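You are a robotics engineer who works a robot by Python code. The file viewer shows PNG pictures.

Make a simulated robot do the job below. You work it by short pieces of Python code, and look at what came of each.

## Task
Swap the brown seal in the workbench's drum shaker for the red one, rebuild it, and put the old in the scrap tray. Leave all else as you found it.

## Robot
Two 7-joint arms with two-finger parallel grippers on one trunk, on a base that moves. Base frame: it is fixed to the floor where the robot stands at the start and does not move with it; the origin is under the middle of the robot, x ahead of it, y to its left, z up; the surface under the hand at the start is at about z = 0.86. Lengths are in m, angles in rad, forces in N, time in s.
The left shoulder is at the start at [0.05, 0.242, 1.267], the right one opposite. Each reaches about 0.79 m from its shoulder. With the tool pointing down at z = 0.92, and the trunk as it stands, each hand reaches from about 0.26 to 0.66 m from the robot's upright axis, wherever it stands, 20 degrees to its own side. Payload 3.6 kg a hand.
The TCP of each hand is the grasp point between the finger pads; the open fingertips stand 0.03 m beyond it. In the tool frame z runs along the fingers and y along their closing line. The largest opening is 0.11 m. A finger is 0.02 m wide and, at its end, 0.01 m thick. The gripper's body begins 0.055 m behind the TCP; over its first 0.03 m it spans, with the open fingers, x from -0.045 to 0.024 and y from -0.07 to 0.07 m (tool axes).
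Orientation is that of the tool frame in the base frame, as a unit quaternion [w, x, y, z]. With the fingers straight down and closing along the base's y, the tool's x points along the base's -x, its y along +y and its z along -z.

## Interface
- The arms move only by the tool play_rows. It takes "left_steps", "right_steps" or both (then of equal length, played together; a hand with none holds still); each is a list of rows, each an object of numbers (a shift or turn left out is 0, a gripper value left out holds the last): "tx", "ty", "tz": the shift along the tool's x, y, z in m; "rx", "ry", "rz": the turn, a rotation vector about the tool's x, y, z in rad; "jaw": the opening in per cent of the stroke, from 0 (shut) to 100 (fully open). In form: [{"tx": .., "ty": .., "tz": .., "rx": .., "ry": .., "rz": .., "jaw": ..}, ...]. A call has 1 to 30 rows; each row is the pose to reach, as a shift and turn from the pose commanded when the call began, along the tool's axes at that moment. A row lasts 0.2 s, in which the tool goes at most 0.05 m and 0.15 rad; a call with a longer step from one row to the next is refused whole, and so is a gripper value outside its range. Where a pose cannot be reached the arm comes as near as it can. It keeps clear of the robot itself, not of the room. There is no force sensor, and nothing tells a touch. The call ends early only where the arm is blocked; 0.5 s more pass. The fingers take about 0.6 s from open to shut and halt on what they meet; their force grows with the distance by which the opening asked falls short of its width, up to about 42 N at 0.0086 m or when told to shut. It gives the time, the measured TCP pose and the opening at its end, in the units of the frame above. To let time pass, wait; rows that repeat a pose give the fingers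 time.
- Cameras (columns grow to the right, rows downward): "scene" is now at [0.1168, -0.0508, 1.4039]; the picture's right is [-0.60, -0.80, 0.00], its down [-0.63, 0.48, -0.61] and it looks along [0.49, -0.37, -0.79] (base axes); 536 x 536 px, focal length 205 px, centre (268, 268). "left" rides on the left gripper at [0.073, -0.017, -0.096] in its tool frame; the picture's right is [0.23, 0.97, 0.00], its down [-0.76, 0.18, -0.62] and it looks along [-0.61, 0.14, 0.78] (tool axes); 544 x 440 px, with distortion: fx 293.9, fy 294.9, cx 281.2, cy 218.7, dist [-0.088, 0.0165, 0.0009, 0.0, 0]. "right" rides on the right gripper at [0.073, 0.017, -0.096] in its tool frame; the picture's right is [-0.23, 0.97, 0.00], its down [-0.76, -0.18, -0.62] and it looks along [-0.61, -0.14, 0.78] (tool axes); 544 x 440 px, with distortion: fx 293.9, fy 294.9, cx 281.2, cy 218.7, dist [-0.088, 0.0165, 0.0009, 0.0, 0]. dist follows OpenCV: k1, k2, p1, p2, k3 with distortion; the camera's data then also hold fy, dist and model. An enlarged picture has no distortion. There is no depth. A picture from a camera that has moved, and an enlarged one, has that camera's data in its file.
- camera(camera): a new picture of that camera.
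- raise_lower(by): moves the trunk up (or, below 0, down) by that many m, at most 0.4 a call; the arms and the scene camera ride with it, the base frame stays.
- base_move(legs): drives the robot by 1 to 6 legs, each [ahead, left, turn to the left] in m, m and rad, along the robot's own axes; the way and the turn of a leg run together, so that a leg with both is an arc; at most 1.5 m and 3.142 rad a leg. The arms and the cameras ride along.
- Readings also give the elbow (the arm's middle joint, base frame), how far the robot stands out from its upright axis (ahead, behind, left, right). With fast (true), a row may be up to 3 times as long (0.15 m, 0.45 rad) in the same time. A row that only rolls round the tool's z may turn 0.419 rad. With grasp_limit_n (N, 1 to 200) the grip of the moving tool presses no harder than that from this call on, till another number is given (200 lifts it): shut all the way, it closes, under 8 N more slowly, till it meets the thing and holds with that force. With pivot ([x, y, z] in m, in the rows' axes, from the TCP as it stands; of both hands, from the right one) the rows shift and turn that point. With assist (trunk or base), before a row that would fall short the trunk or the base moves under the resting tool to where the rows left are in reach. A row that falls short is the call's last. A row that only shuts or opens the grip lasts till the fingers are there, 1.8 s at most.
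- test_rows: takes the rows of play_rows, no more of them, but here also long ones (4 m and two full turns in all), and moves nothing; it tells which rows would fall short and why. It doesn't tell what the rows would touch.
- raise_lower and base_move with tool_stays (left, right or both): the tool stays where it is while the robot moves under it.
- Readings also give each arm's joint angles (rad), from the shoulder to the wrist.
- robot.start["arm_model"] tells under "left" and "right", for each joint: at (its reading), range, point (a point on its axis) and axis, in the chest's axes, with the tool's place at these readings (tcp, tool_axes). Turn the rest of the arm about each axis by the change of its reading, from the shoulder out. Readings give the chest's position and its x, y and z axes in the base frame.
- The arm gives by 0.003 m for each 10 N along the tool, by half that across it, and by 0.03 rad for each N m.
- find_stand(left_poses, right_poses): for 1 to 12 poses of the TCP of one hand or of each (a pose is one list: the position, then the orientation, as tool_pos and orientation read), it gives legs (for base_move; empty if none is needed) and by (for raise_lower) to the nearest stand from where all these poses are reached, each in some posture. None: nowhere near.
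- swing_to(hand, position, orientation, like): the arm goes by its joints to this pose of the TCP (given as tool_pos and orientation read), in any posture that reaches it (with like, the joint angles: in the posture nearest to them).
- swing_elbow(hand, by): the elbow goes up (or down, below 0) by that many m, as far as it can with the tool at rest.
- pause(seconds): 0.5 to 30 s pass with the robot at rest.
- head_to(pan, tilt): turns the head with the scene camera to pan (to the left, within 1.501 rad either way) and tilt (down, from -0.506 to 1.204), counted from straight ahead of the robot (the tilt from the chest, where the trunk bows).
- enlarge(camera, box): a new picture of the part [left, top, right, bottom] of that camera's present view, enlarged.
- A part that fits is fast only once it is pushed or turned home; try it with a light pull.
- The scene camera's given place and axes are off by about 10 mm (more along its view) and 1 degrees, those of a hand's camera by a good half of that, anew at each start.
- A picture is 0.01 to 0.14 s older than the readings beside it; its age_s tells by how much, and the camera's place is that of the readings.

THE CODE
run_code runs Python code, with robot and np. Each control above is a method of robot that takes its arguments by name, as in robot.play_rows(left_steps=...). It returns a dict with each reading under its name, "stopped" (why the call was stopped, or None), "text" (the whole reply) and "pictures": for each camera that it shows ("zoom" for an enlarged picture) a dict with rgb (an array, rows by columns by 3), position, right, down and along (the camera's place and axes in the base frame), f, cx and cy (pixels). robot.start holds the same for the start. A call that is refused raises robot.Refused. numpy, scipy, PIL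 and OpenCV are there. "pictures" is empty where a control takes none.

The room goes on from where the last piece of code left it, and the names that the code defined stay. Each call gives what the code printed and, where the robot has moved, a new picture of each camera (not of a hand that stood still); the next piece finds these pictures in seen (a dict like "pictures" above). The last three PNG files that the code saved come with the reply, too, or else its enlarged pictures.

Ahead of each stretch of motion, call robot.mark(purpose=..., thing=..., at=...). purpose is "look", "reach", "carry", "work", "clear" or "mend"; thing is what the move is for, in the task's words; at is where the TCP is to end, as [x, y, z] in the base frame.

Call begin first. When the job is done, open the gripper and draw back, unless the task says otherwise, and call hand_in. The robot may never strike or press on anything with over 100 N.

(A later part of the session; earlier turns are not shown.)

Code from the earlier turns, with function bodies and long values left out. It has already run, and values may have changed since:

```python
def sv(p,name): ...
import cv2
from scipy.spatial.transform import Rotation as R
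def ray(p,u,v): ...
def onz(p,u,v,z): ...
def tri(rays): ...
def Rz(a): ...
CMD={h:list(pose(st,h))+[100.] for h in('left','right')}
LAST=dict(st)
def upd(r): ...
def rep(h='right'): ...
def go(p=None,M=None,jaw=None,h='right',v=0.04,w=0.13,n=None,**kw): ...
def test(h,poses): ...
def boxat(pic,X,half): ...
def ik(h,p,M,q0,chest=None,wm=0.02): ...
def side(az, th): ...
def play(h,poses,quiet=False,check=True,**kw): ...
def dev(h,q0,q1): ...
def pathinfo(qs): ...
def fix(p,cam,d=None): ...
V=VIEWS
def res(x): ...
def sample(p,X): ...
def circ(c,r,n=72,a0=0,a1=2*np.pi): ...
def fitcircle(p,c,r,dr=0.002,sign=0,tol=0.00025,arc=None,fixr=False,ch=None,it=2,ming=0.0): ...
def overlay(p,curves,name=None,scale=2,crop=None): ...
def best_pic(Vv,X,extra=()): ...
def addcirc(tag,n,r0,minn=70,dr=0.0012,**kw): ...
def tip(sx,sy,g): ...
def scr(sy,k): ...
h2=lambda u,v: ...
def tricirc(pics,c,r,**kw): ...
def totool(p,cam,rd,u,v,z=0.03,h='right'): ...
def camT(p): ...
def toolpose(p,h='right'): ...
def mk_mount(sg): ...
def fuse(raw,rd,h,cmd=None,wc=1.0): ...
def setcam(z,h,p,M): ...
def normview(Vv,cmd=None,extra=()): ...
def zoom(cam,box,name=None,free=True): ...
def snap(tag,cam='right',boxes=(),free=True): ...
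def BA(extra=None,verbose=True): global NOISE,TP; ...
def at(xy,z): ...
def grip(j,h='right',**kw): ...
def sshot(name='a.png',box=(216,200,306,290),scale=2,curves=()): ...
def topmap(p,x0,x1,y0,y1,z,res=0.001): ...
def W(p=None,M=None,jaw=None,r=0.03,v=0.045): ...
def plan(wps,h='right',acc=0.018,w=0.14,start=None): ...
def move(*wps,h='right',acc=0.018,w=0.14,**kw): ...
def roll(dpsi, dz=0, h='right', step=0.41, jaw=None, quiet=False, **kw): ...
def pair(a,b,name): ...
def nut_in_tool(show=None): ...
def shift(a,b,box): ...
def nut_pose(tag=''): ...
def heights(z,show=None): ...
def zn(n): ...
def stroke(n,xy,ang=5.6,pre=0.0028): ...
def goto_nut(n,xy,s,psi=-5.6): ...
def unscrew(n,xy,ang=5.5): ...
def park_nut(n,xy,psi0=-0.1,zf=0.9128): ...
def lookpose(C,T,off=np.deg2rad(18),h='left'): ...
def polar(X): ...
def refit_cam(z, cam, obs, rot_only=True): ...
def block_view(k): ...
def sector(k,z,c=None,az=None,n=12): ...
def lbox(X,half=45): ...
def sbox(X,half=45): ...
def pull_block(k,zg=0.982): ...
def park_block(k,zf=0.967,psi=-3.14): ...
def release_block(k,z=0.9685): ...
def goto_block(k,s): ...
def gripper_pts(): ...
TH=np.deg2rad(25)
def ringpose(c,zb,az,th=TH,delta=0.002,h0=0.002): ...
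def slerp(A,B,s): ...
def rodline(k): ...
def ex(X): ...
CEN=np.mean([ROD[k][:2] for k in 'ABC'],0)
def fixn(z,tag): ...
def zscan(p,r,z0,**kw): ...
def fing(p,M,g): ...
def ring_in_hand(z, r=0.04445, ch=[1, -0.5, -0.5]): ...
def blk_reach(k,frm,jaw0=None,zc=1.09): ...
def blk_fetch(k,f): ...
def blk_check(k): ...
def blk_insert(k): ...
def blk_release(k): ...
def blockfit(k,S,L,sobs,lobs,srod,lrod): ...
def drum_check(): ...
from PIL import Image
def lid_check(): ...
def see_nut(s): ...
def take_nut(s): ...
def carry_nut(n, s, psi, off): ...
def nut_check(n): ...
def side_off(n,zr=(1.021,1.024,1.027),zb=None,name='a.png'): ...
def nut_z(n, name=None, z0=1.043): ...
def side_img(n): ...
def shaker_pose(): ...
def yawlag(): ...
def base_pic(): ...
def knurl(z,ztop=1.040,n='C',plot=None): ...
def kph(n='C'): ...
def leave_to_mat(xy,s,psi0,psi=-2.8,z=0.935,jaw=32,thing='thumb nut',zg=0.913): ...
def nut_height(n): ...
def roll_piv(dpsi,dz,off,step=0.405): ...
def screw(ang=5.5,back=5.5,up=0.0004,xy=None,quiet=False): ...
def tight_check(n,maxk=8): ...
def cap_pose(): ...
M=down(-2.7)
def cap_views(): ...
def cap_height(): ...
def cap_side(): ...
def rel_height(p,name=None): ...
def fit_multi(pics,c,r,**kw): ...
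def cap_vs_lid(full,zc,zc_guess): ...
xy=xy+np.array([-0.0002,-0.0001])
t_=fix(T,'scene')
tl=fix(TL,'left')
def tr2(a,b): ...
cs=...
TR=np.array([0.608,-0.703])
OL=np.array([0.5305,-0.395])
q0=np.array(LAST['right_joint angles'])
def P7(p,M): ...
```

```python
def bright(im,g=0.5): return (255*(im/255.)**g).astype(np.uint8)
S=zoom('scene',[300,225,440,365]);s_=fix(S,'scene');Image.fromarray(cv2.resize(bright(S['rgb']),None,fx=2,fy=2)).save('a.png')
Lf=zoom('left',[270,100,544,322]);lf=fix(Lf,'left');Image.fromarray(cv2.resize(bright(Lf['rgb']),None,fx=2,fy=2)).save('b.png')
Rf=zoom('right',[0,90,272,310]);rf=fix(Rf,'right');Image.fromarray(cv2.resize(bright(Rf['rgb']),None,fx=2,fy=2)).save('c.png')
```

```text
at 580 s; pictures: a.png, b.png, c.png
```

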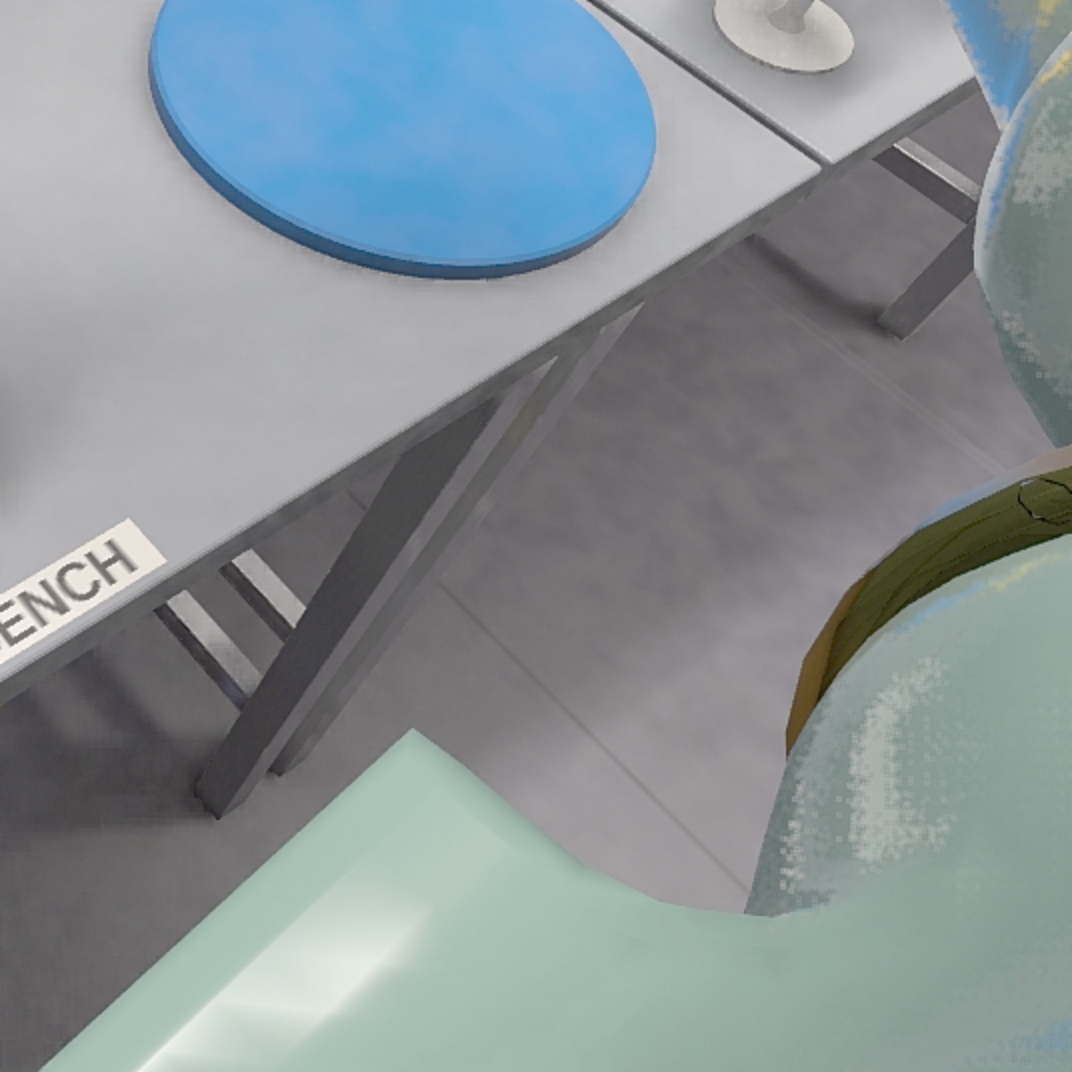

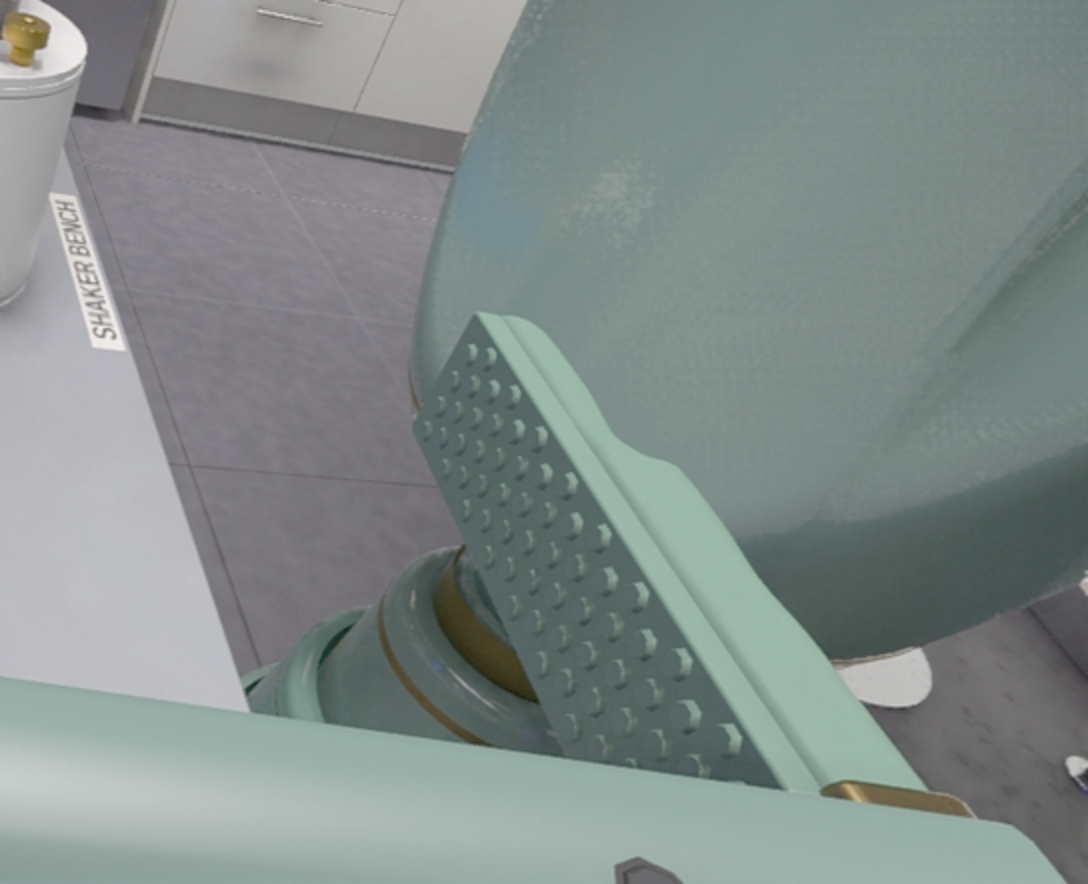

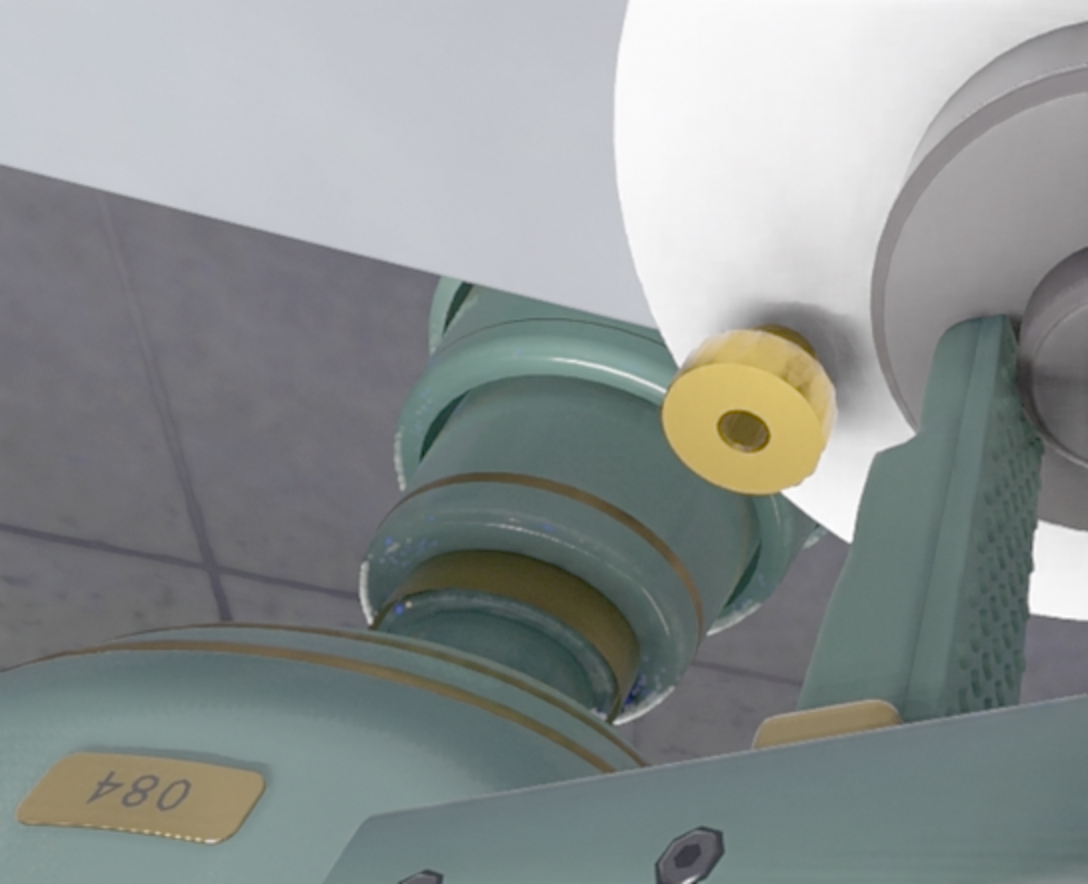

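```python
e1=onz(s_,0/2,682/2,0.859);e2=onz(s_,828/2,163/2,0.859);print('edge',e1,e2,'dir',np.arctan2(*(e2-e1)[1::-1]))
print('foot',onz(s_,218/2,815/2,0.0),onz(s_,280/2,775/2,0.0))
d=(e2-e1)[:2];d/=np.linalg.norm(d);n_=np.array([-d[1],d[0]]);print('edge distance from axis',e1[:2]@n_,n_)
chest=None
for step in (0.18,0.22,0.26,0.30):
  for sl in (20,25,30,35):
    th=np.radians(90-sl);o=np.r_[d*step,0]
    for az in (-0.105,):
        p2,M2=ringpose(TR,0.862,az,th,delta=-0.0015,h0=0.002)
        q2,e2_,m2,pts2=ik('right',p2-o,M2,np.array([1.2,0.8,-1.3,0.8,-2,0.9,0.]))
        p3,M3=ringpose(TR,0.862,-0.89,th,delta=-0.0015,h0=0.002)
        q3,e3_,m3,pts3=ik('right',p3-o,M3,np.array([1.2,0.8,-1.3,0.8,-2,0.9,0.]))
        print(step,sl,np.round(q2,2),round(e2_,4),'|',np.round(q3,2),round(e3_,4))
```

```text
edge [ 0.257  -0.2758  0.859 ] [ 0.2116 -0.7567  0.859 ] dir -1.664863540168596
foot [ 0.2605 -0.7098  0.    ] [ 0.251 -0.783  0.   ]
edge distance from axis 0.2817749111081812 [ 0.9956 -0.0939]
0.18 20 [ 1.31  0.63 -1.5   0.31 -1.72  1.07 -0.56] 0.0001 | [ 1.35  0.5  -1.68  0.23 -1.92  1.13  0.4 ] 0.0008
0.18 25 [ 1.28  0.79 -1.51  0.64 -1.77  0.92 -0.32] 0.0 | [ 1.38  0.65 -1.77  0.59 -2.07  1.06  0.74] 0.0
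0.18 30 [ 1.24  0.87 -1.5   0.8  -1.81  0.79 -0.17] 0.0 | [ 1.4   0.71 -1.83  0.76 -2.21  1.01  0.96] 0.0
0.18 35 [ 1.2   0.93 -1.49  0.91 -1.86  0.65 -0.04] 0.0 | [ 1.41  0.74 -1.9   0.87 -2.35  0.99  1.16] 0.0
0.22 20 [ 1.32  0.72 -1.57  0.64 -1.83  1.03 -0.25] 0.0 | [ 1.39  0.59 -1.75  0.55 -2.03  1.16  0.67] 0.0
0.22 25 [ 1.3   0.81 -1.57  0.82 -1.88  0.9  -0.09] 0.0 | [ 1.41  0.65 -1.82  0.74 -2.15  1.1   0.89] 0.0
0.22 30 [ 1.27  0.88 -1.57  0.94 -1.94  0.78  0.06] 0.0 | [ 1.43  0.69 -1.88  0.86 -2.27  1.07  1.08] 0.0
0.22 35 [ 1.24  0.93 -1.56  1.04 -2.03  0.66  0.22] 0.0 | [ 1.44  0.7  -1.94  0.95 -2.41  1.06  1.26] 0.0
0.26 20 [ 1.34  0.72 -1.62  0.79 -1.91  1.02 -0.06] 0.0 | [ 1.41  0.58 -1.8   0.68 -2.09  1.19  0.82] 0.0
0.26 25 [ 1.33  0.8  -1.62  0.93 -1.97  0.9   0.09] 0.0 | [ 1.43  0.62 -1.86  0.82 -2.2   1.14  1.01] 0.0
0.26 30 [ 1.31  0.86 -1.63  1.04 -2.06  0.79  0.25] 0.0 | [ 1.45  0.64 -1.92  0.92 -2.32  1.12  1.18] 0.0
0.26 35 [ 1.27  0.9  -1.62  1.13 -2.19  0.69  0.42] 0.0 | [ 1.47  0.65 -1.98  1.   -2.44  1.12  1.33] 0.0
0.3 20 [ 1.37  0.7  -1.66  0.88 -1.97  1.03  0.09] 0.0 | [ 1.43  0.54 -1.83  0.75 -2.12  1.22  0.92] 0.0
0.3 25 [ 1.36  0.77 -1.67  1.01 -2.05  0.92  0.25] 0.0 | [ 1.45  0.57 -1.89  0.87 -2.23  1.18  1.1 ] 0.0
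0.3 30 [ 1.34  0.82 -1.68  1.12 -2.16  0.82  0.41] 0.0 | [ 1.47  0.58 -1.95  0.96 -2.34  1.17  1.25] 0.0
0.3 35 [ 1.31  0.86 -1.67  1.2  -2.31  0.74  0.58] 0.0 | [ 1.49  0.58 -2.02  1.03 -2.45  1.17  1.4 ] 0.0
at 580 s; pictures: none, as the robot has not moved
```

```python
th=np.radians(65);AZ=0.44
p1,M1=ringpose(OL,0.859,AZ,th,delta=-0.001,h0=0.0015)
def hand_pts(j):
    g=j/100*0.055;P=[]
    for s in(-1,1):
        for x in(-0.01,0.01):
            for z,t in((0.03,0.01),(0.01,0.017),(-0.02,0.017),(-0.055,0.02)):P+=[(x,s*g,z),(x,s*(g+t),z)]
    for x in np.linspace(-0.045,0.024,4):
        for y in np.linspace(-0.07,0.07,7):
            for z in(-0.055,-0.085):P.append((x,y,z))
    for a in np.linspace(0,6.28,12):
        for z in(-0.11,-0.15,-0.19,-0.23):P.append((0.06*np.cos(a),0.06*np.sin(a),z))
    return np.array(P)
def clear_shaker(ps):
    out=[]
    for p,Mx,j in ps:
        X=p+hand_pts(j)@Mx.T;r=np.linalg.norm(X[:,:2]-CEN,axis=1)
        d1=np.hypot(np.maximum(r-0.08,0),np.maximum(X[:,2]-1.042,0));d2=np.hypot(np.maximum(r-0.016,0),np.maximum(X[:,2]-1.055,0))
        out.append(round(min(d1.min(),d2.min())*1000))
    return out
robot.mark(purpose='clear',thing='cap',at=list(at(xy,1.11)))
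go(at(xy,1.0745),jaw=40,n=2)
ps=plan([W(at(xy,1.12),M,42,r=0.025,v=0.03),W(at(p1[:2],1.10),side(AZ,np.radians(76)),80,r=0.06),W(p1+[0,0,0.09],M1,93,r=0.03),W(p1+[0,0,0.03],M1,93,v=0.025)])
cl=clear_shaker(ps);print(cl)
assert min(cl[4:])>15
robot.mark(purpose='reach',thing='brown seal',at=[float(v) for v in p1])
play('right',ps)
H=zoom('right',[130,10,430,253]);h=fix(H,'right');sv(H,'a.png')
f=fitcircle(h,at(OL,0.867),0.0445,dr=0.003,sign=-1,ch=[1,-.5,-.5],tol=0.0002);print(f)
Sq=zoom('scene',[220,205,305,290]);sv(Sq,'b.png')
```

```text
t=580.3 right p=[ 0.4005 -0.2539  1.0752] yaw=-2.702 dp(mm)=[-0.2  1.6  0.7] drot=[-0.0015 -0.0024 -0.0021] gap=0.0443 j=[1.321, 0.991, -1.119, 2.115, -2.468, 2.262, -0.182] stop=None
[8, 23, 32, 30, 38, 33, 41, 45, 36, 32, 31, 31, 31]
t=583.3 right p=[ 0.5266 -0.3974  0.9198] yaw=-2.697 dp(mm)=[ 0.5 -0.3 -2. ] drot=[0.0025 0.0007 0.0048] gap=0.1014 j=[0.813, 1.079, -0.908, 1.546, -2.22, 1.185, -0.419] stop=None
(array([ 0.5302, -0.3952,  0.867 ]), np.float64(0.04461736067314637), 117)
at 583 s; pictures: scene, right, a.png, b.png
```

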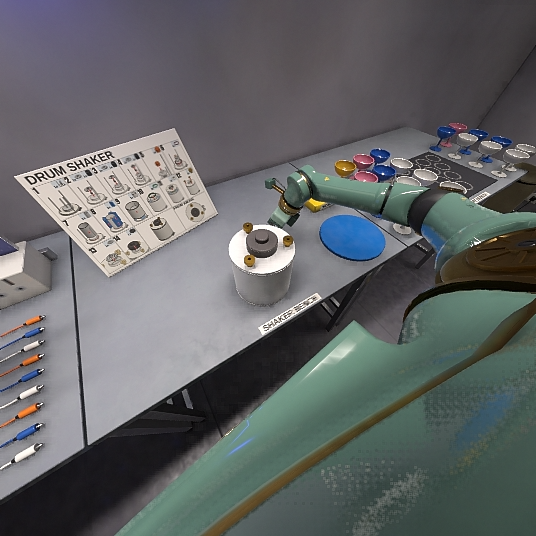

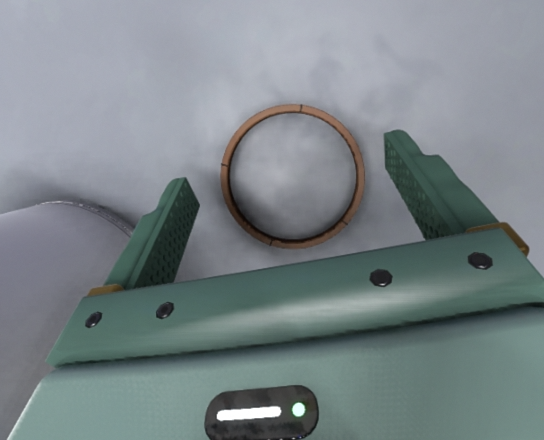

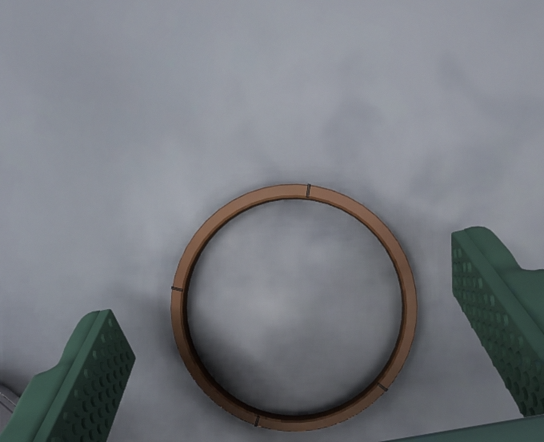

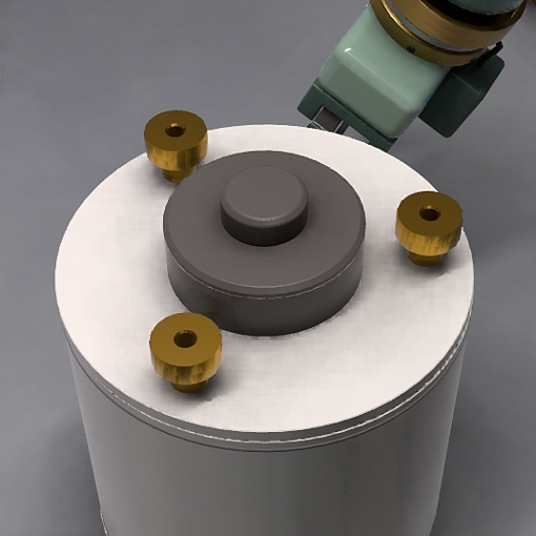

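```python
OL=f[0][:2].copy()
p1,M1=ringpose(OL,0.859,AZ,th,delta=-0.001,h0=0.001)
go(p1,M1,jaw=90,v=0.009)
grip(0,grasp_limit_n=20)
H0=zoom('right',[130,40,430,283])
L=zoom('left',lbox(at(OL,0.875),30));sv(L,'b.png')
p2,M2=ringpose(TR,0.862,-0.89,th,delta=-0.001,h0=0.0015)
robot.mark(purpose='carry',thing='brown seal',at=[float(v) for v in p2])
STEP=d*0.22
pm,Mm=ringpose(np.array([0.585,-0.44]),0.862+0.075,-0.3,th,delta=-0.001,h0=0.0015)
ps=plan([W(p1+[0,0,0.05],M1,0,r=0.025,v=0.02),W(pm,Mm,0)],w=0.14);cl=clear_shaker(ps);print(cl);assert min(cl)>15
play('right',ps)
H1=zoom('right',[130,40,430,283]);pair(H0,H1,'a.png')
```

```text
t=584.5 right p=[ 0.527  -0.3979  0.8923] yaw=-2.702 dp(mm)=[ 1.2 -0.6  1. ] drot=[ 0.0018 -0.001   0.    ] gap=0.0991 j=[0.771, 1.044, -0.913, 1.487, -2.217, 1.121, -0.428] stop=None
t=585.7 right p=[ 0.527  -0.3978  0.8923] yaw=-2.700 dp(mm)=[ 1.2 -0.5  1. ] drot=[-0.0014  0.0022  0.0017] gap=0.0877 j=[0.773, 1.042, -0.915, 1.487, -2.218, 1.122, -0.428] stop=None
[31, 31, 33, 35, 41, 51, 65, 77]
t=587.8 right p=[ 0.5804 -0.4383  0.9707] yaw=2.842 dp(mm)=[0.1 0.3 0.9] drot=[ 0.0026 -0.0005  0.0003] gap=0.0877 j=[1.009, 0.956, -0.922, 1.41, -2.63, 1.478, 0.241] stop=None
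at 588 s; pictures: scene, right, b.png, a.png
```

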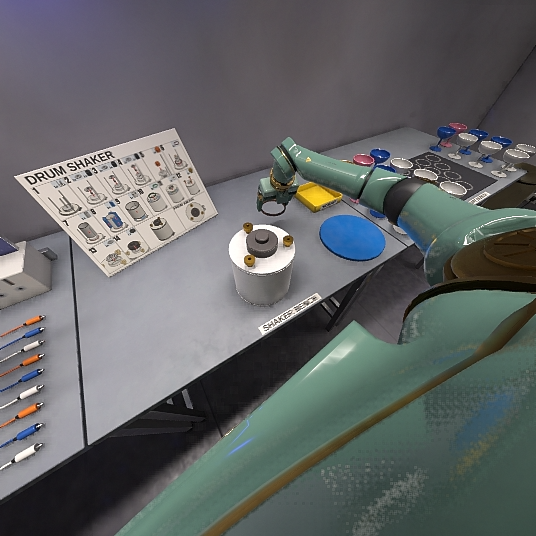

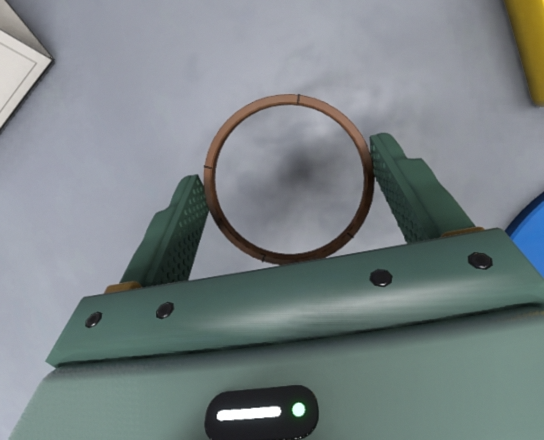

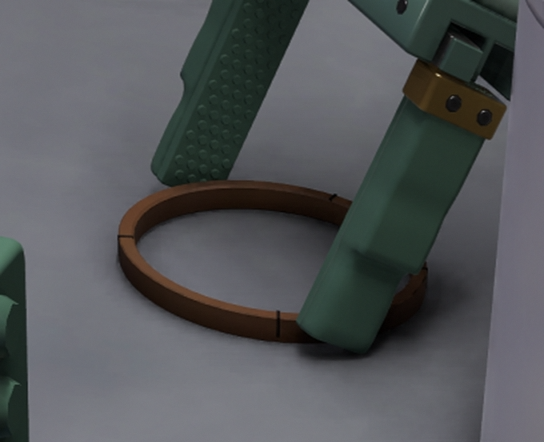

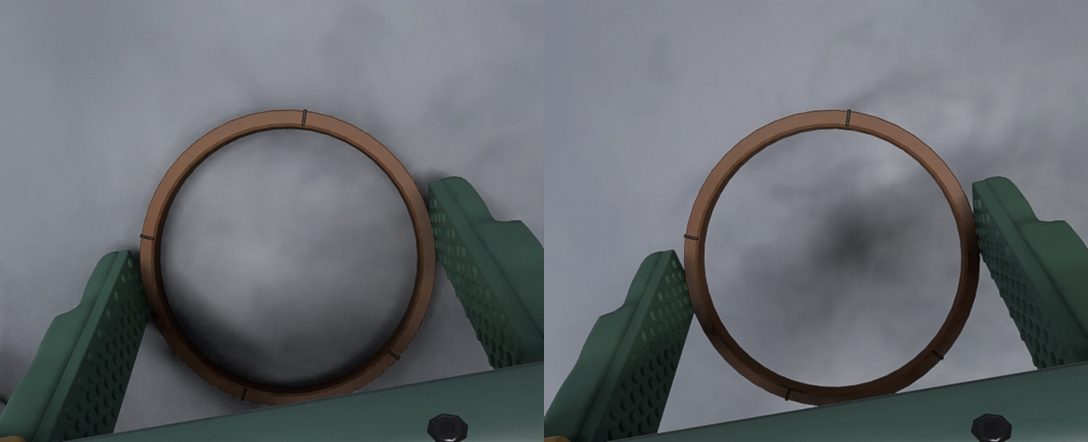

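```python
b0=np.array(LAST['robot x, y, heading']);print(b0,LAST['right_elbow'])
r=robot.base_move(legs=[[float(STEP[0]),float(STEP[1]),0.0]]);upd(r);print(r['text'])
b1=np.array(LAST['robot x, y, heading'])
Rb=Rz(b1[2]-b0[2])
for hnd in('left','right'):
    p,Mx,j=CMD[hnd];CMD[hnd]=[np.r_[b1[:2],0]+Rb@(p-np.r_[b0[:2],0]),Rb@Mx,j]
rep();rep('left')
H=zoom('right',[100,0,544,360]);h=fix(H,'right')
TRC=np.array([(0.5428,-0.6226),(0.6865,-0.6398),(0.6737,-0.782),(0.5289,-0.7671)])
def outline(C,z): return np.vstack([np.linspace(at(C[i],z),at(C[(i+1)%4],z),25) for i in range(4)])
overlay(h,[outline(TRC,0.892)],'a.png')
S=robot.camera(camera='scene')['pictures']['scene'];sf=fix(S,'scene')
Sz=zoom('scene',boxat(sf,at(TR,0.92),50));overlay(fix(Sz,'scene'),[outline(TRC,0.892)],'b.png')
```

```text
[ 0.0007  0.0017 -0.    ] [0.2246, -0.4824, 1.1455]
t: 590.0
left_tool_pos: [0.49, 0.056, 1.1642]
left_orientation: [-0.542, -0.448, 0.569, -0.427]
left_finger_gap: 0.1097
left_joint angles: [1.55, 0.89, -1.658, 1.012, -0.733, 2.065, -2.461]
left_elbow: [0.2492, 0.2484, 1.2269]
right_tool_pos: [0.5577, -0.6564, 0.9689]
right_orientation: [0.031, 0.965, -0.146, 0.214]
right_finger_gap: 0.0877
right_joint angles: [1.005, 0.956, -0.922, 1.412, -2.63, 1.477, 0.241]
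right_elbow: [0.1993, -0.7017, 1.1476]
trunk travel left (down, up): [-0.369, 0.394]
robot x, y, heading: [-0.0198, -0.2165, -0.002]
stands out: [0.618, 0.291, 0.536, 0.557]
chest position: [0.0131, -0.2175, 1.255]
chest axes: [[0.9956, -0.0016, -0.0932], [0.0017, 1.0, 0.0009], [0.0932, -0.001, 0.9956]]
head pan, tilt: [-0.648, 0.915]
t=590.0 right p=[ 0.5577 -0.6564  0.9689] yaw=2.842 dp(mm)=[-1.2  1.5 -0.9] drot=[ 0.0026 -0.0005  0.0023] gap=0.0877 j=[1.005, 0.956, -0.922, 1.412, -2.63, 1.477, 0.241] stop=None
t=590.0 left p=[0.49   0.056  1.1642] yaw=1.334 dp(mm)=[-1.6  0.9  1.7] drot=[ 0.0001 -0.0003  0.0047] gap=0.1097 j=[1.55, 0.89, -1.658, 1.012, -0.733, 2.065, -2.461] stop=None
at 590 s; pictures: scene, right, left, a.png, b.png
```

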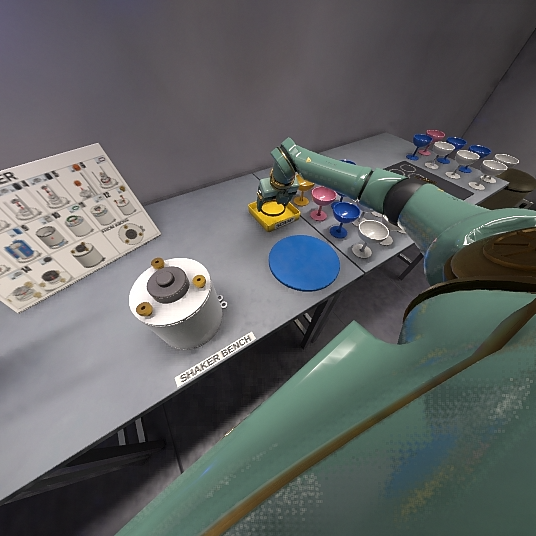

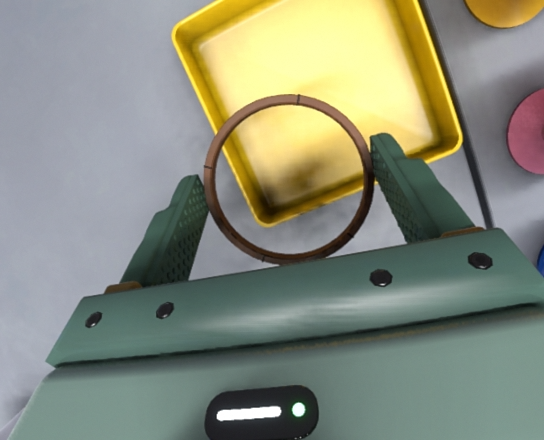

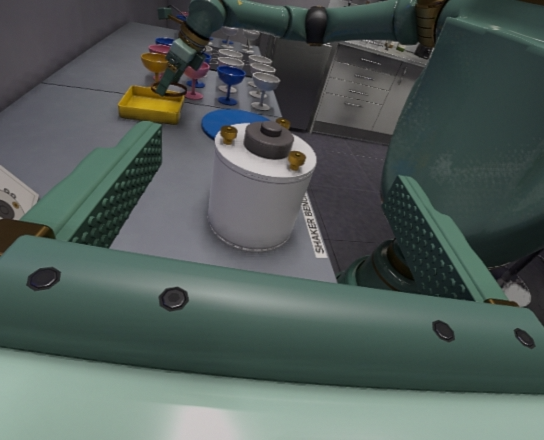

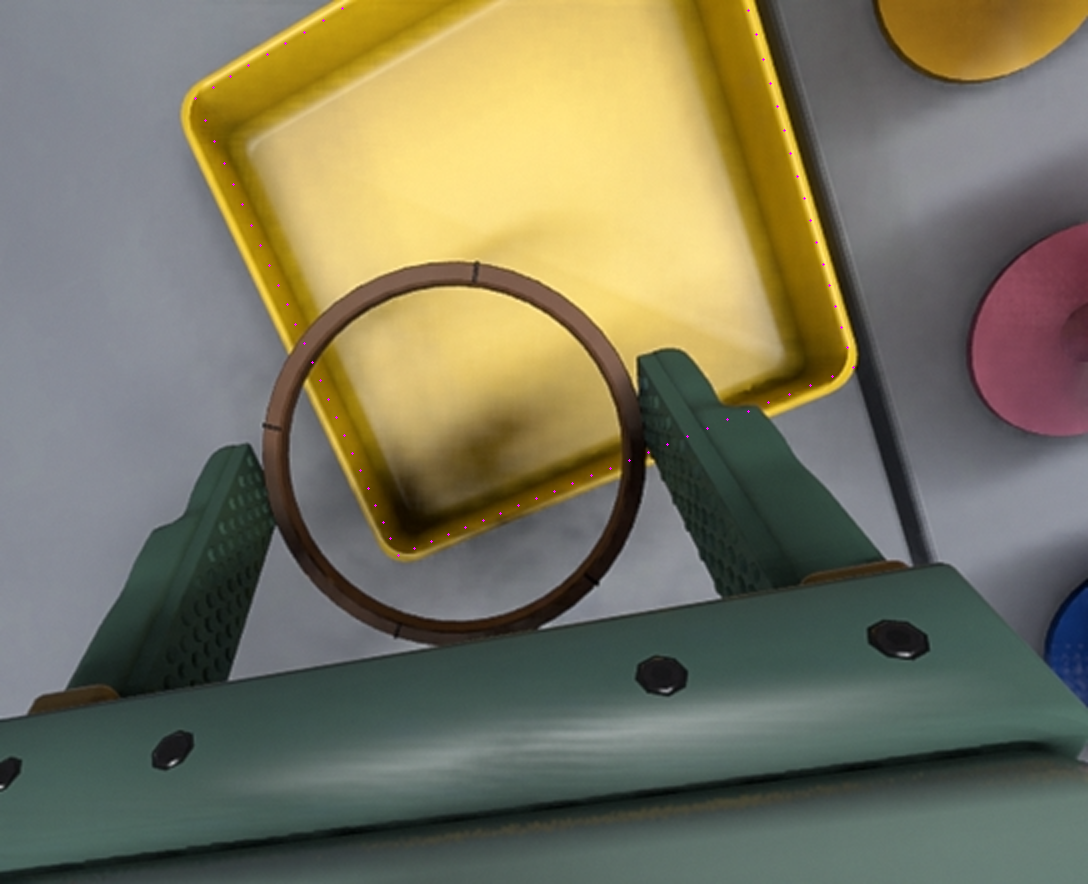

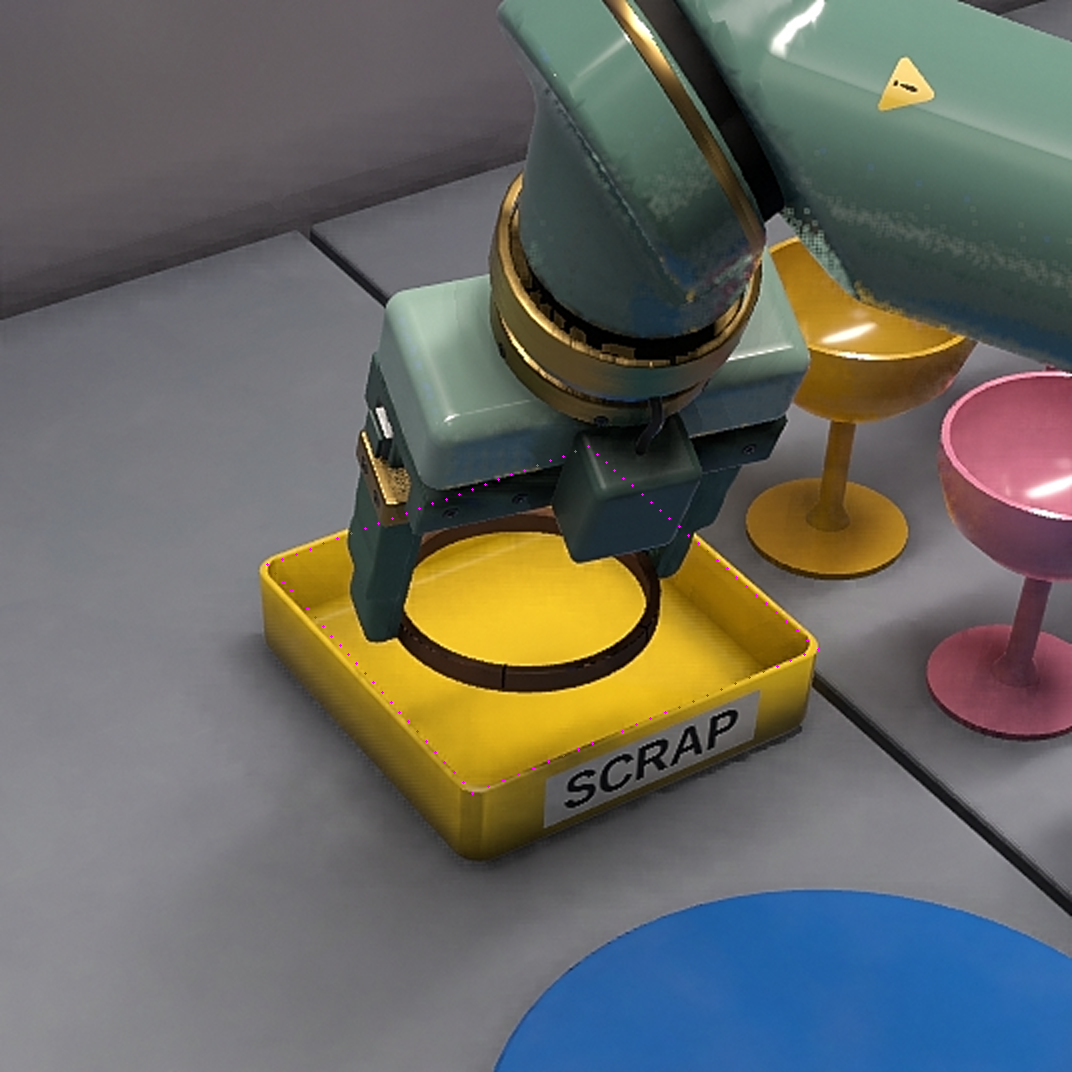

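```python
TR=np.array([0.606,-0.700]);AZ2=-0.85
p2,M2=ringpose(TR,0.8625,AZ2,th,delta=-0.001,h0=0.001)
robot.mark(purpose='carry',thing='brown seal',at=[float(v) for v in p2])
ps=plan([W(p2+[0,0,0.055],M2,0,r=0.015,v=0.03),W(p2+[0,0,0.008],M2,0,r=0,v=0.015),W(p2,M2,0,v=0.004)],w=0.14)
# the last blend must not stop the hand
ps=plan([W(p2+[0,0,0.055],M2,0,r=0.015,v=0.03),W(p2,M2,0,v=0.011)],w=0.14)
play('right',ps);print(LAST['right_elbow'])
H2=zoom('right',[130,40,430,283]);pair(H1,H2,'a.png')
S=robot.camera(camera='scene')['pictures']['scene'];sf=fix(S,'scene')
Sz=zoom('scene',boxat(sf,at(TR,0.89),36));overlay(fix(Sz,'scene'),[outline(TRC,0.892)],'b.png')
```

```text
t=592.1 right p=[ 0.603  -0.694   0.8967] yaw=2.297 dp(mm)=[0.2 2.3 1.9] drot=[-0.0003  0.0008  0.005 ] gap=0.0877 j=[1.22, 0.675, -1.306, 0.789, -2.553, 1.272, 0.735] stop=None
[0.2673, -0.6326, 1.1482]
at 592 s; pictures: scene, right, a.png, b.png
```

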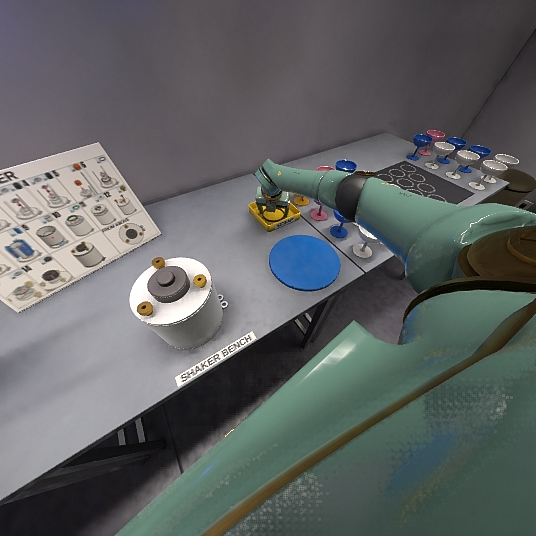

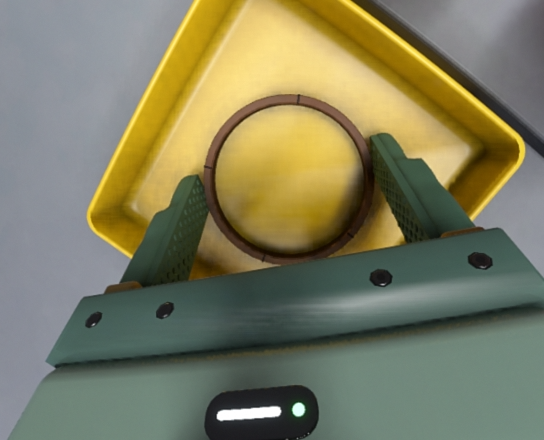

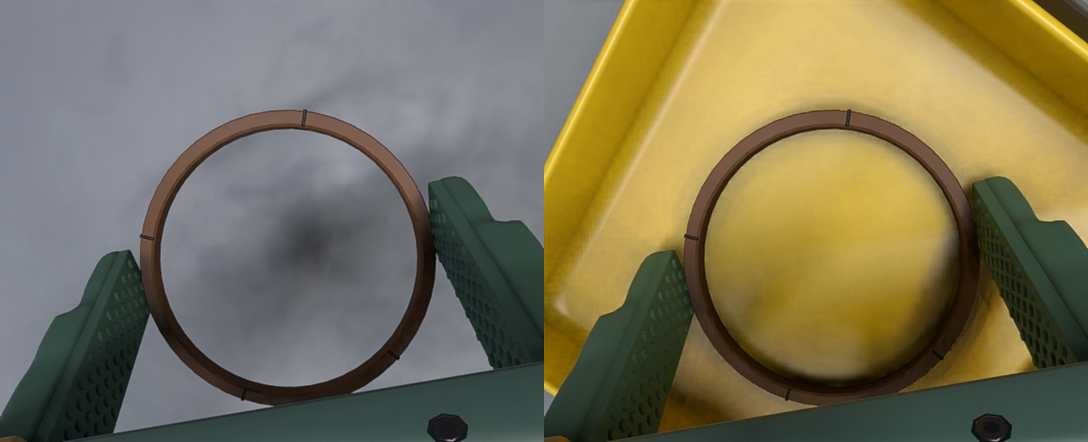

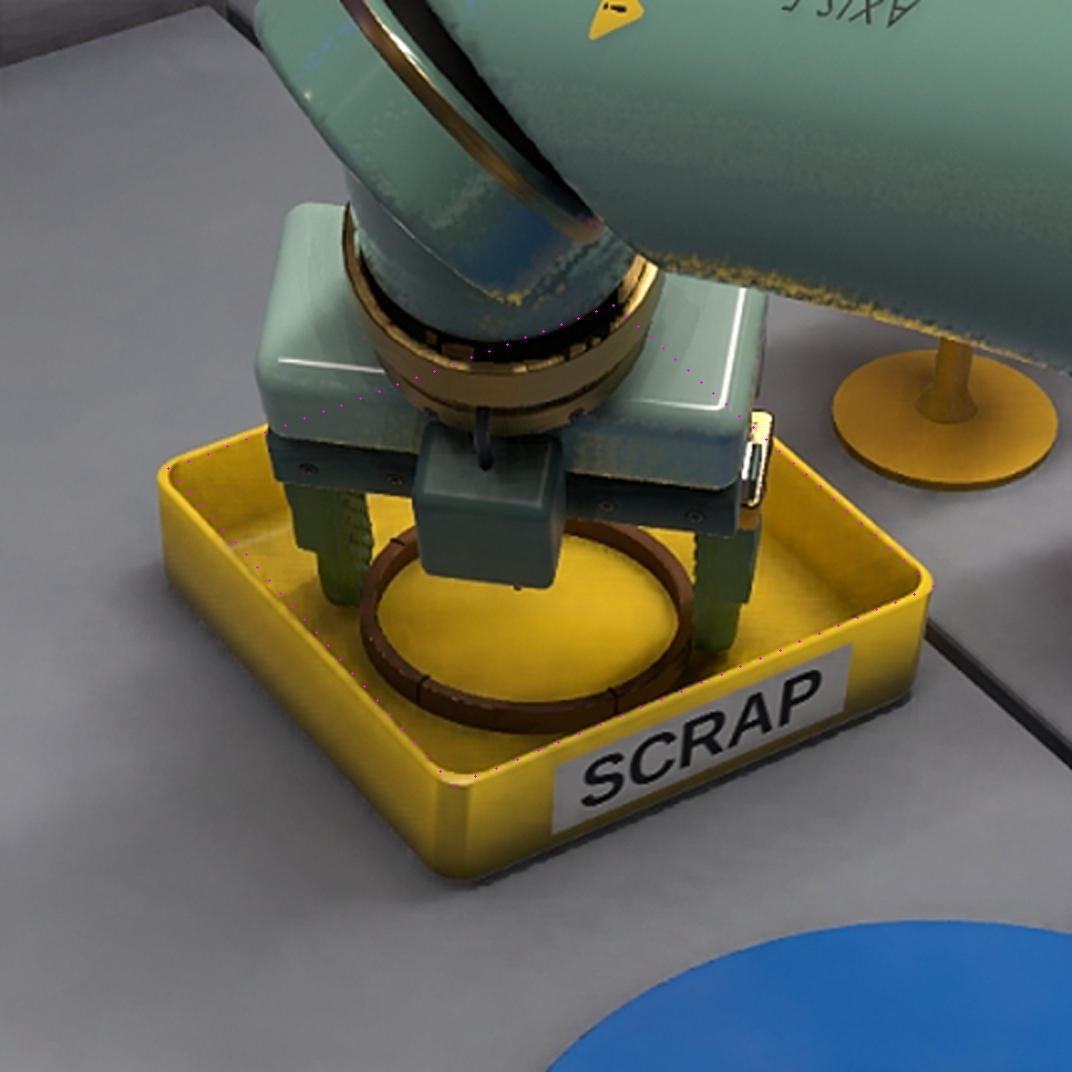

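```python
pe=np.array([0.52,-0.60,1.07])
robot.mark(purpose='clear',thing='brown seal',at=[float(v) for v in pe])
grip(89)
move(W(p2+[0,0,0.075],M2,89,r=0.03,v=0.03),W(pe,M2,100,v=0.04))
S=robot.camera(camera='scene')['pictures']['scene'];sf=fix(S,'scene')
Lf=robot.camera(camera='left')['pictures']['left'];lf=fix(Lf,'left')
Sa=zoom('scene',[115,240,245,370]);La=zoom('left',[180,105,350,265]);Ht=zoom('right',[130,0,450,260])
sv(Sa,'a.png');sv(La,'b.png');sv(Ht,'c.png')
```

```text
t=592.7 right p=[ 0.6028 -0.6945  0.8967] yaw=2.297 dp(mm)=[0.  1.8 1.9] drot=[-0.0003  0.0008  0.005 ] gap=0.0977 j=[1.22, 0.677, -1.306, 0.791, -2.553, 1.272, 0.735] stop=None
rows 9
t=595.0 right p=[ 0.5199 -0.599   1.069 ] yaw=2.299 dp(mm)=[-0.1  1.  -1. ] drot=[-0.0023 -0.0026  0.0072] gap=0.1076 j=[1.541, 0.984, -1.435, 1.698, -2.709, 1.95, 0.899] stop=None
at 595 s; pictures: scene, right, a.png, b.png, c.png
```

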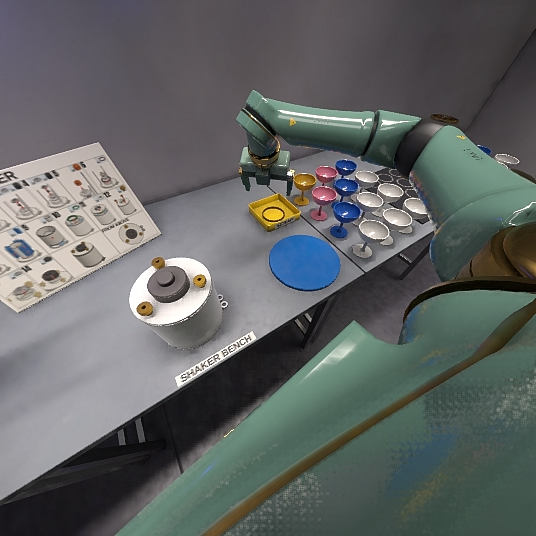

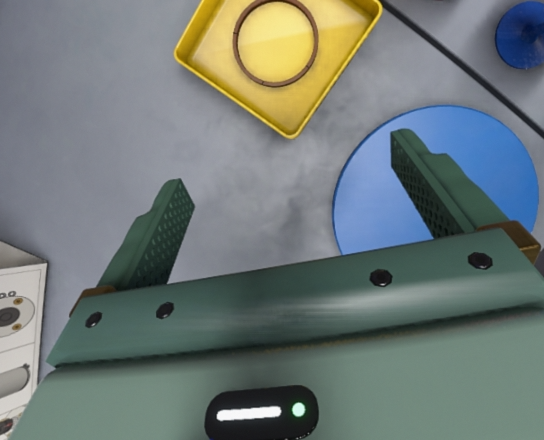

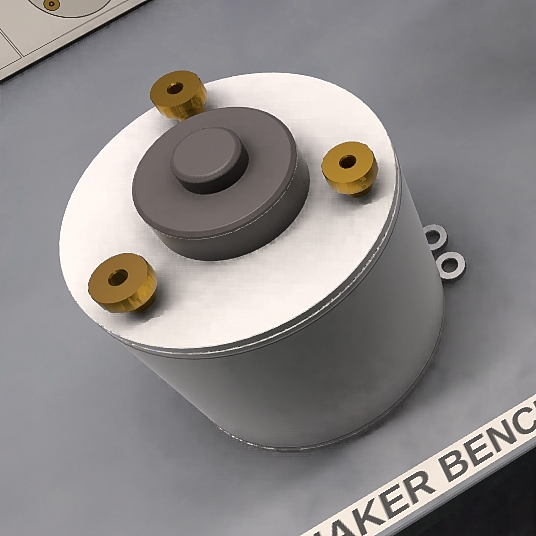

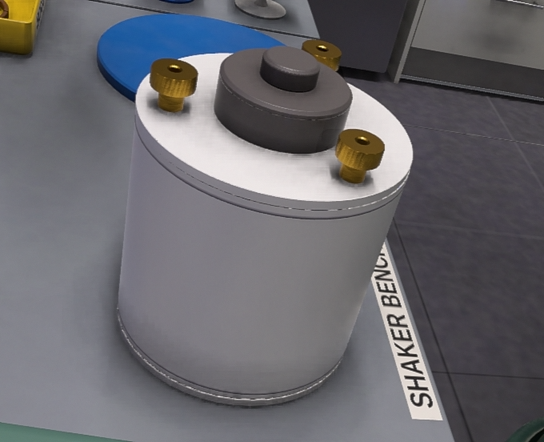

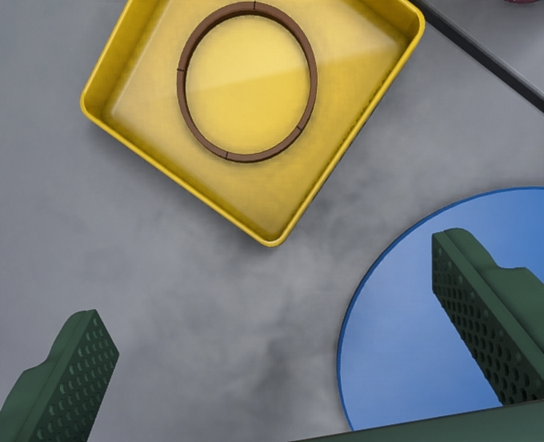

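```python
s0=fix(V['s9']['full'],'scene');st=fix(robot.start['pictures']['scene'],'scene')
def topdown(p,z=0.861):
    xs=np.linspace(0.95,0.15,500);ys=np.linspace(0.1,-1.4,940)
    X=np.stack(np.broadcast_arrays(xs[:,None],ys[None,:],z),-1);col,ok=sample(p,X);col[~ok]=0;return col.astype(np.uint8)
Image.fromarray(np.vstack([topdown(st),topdown(s0),topdown(sf)])).save('a.png')
```

```text
at 595 s; pictures: a.png
```

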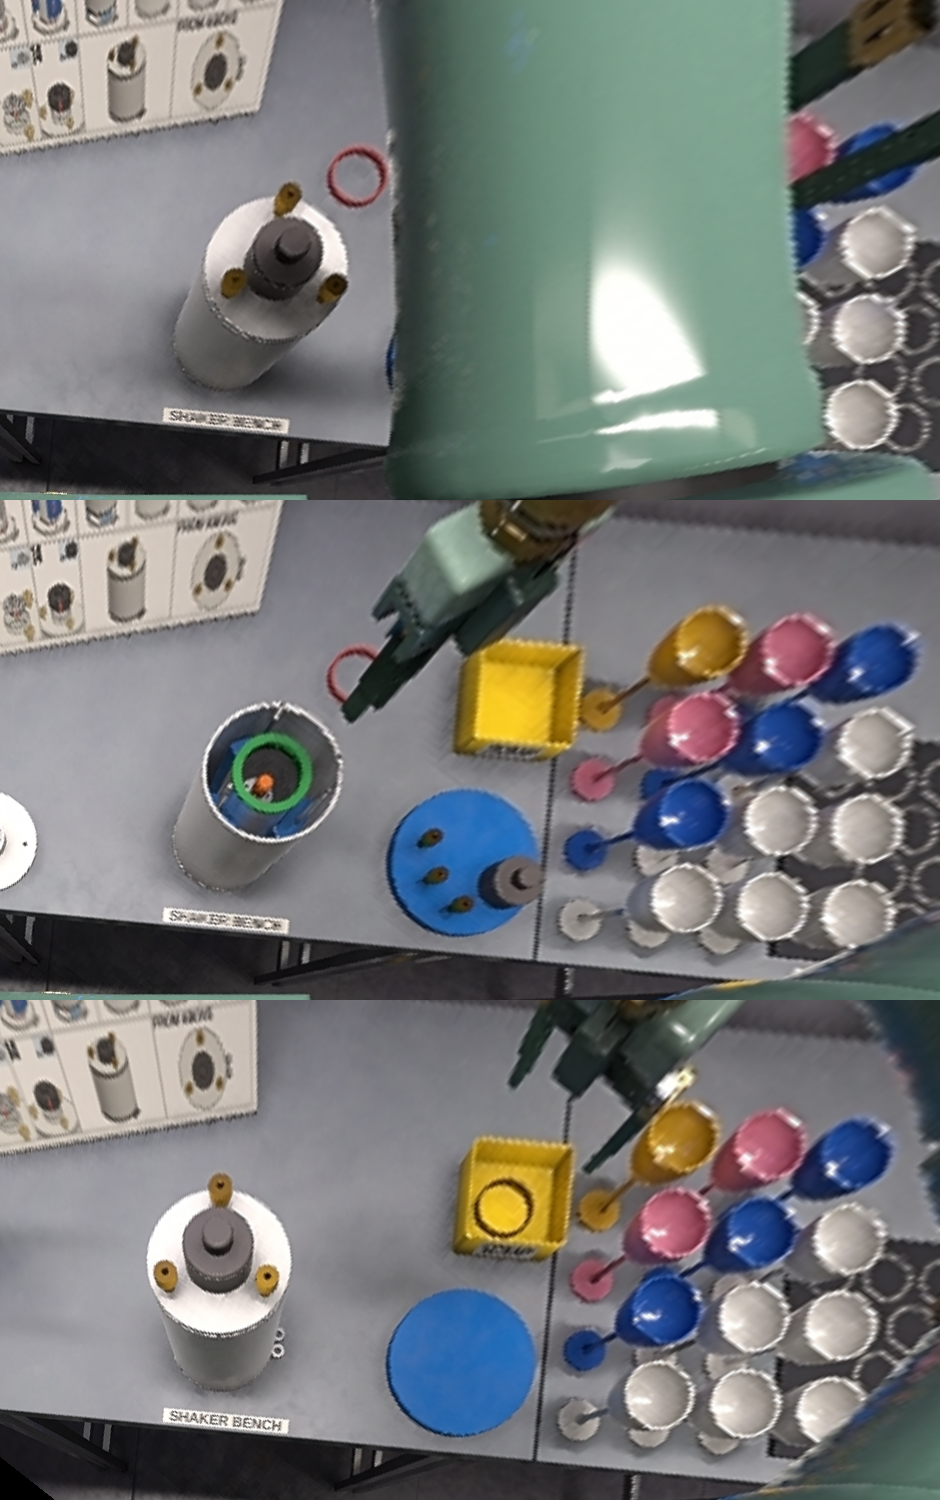

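Request:
hand_in()

```text
Handed in.
```

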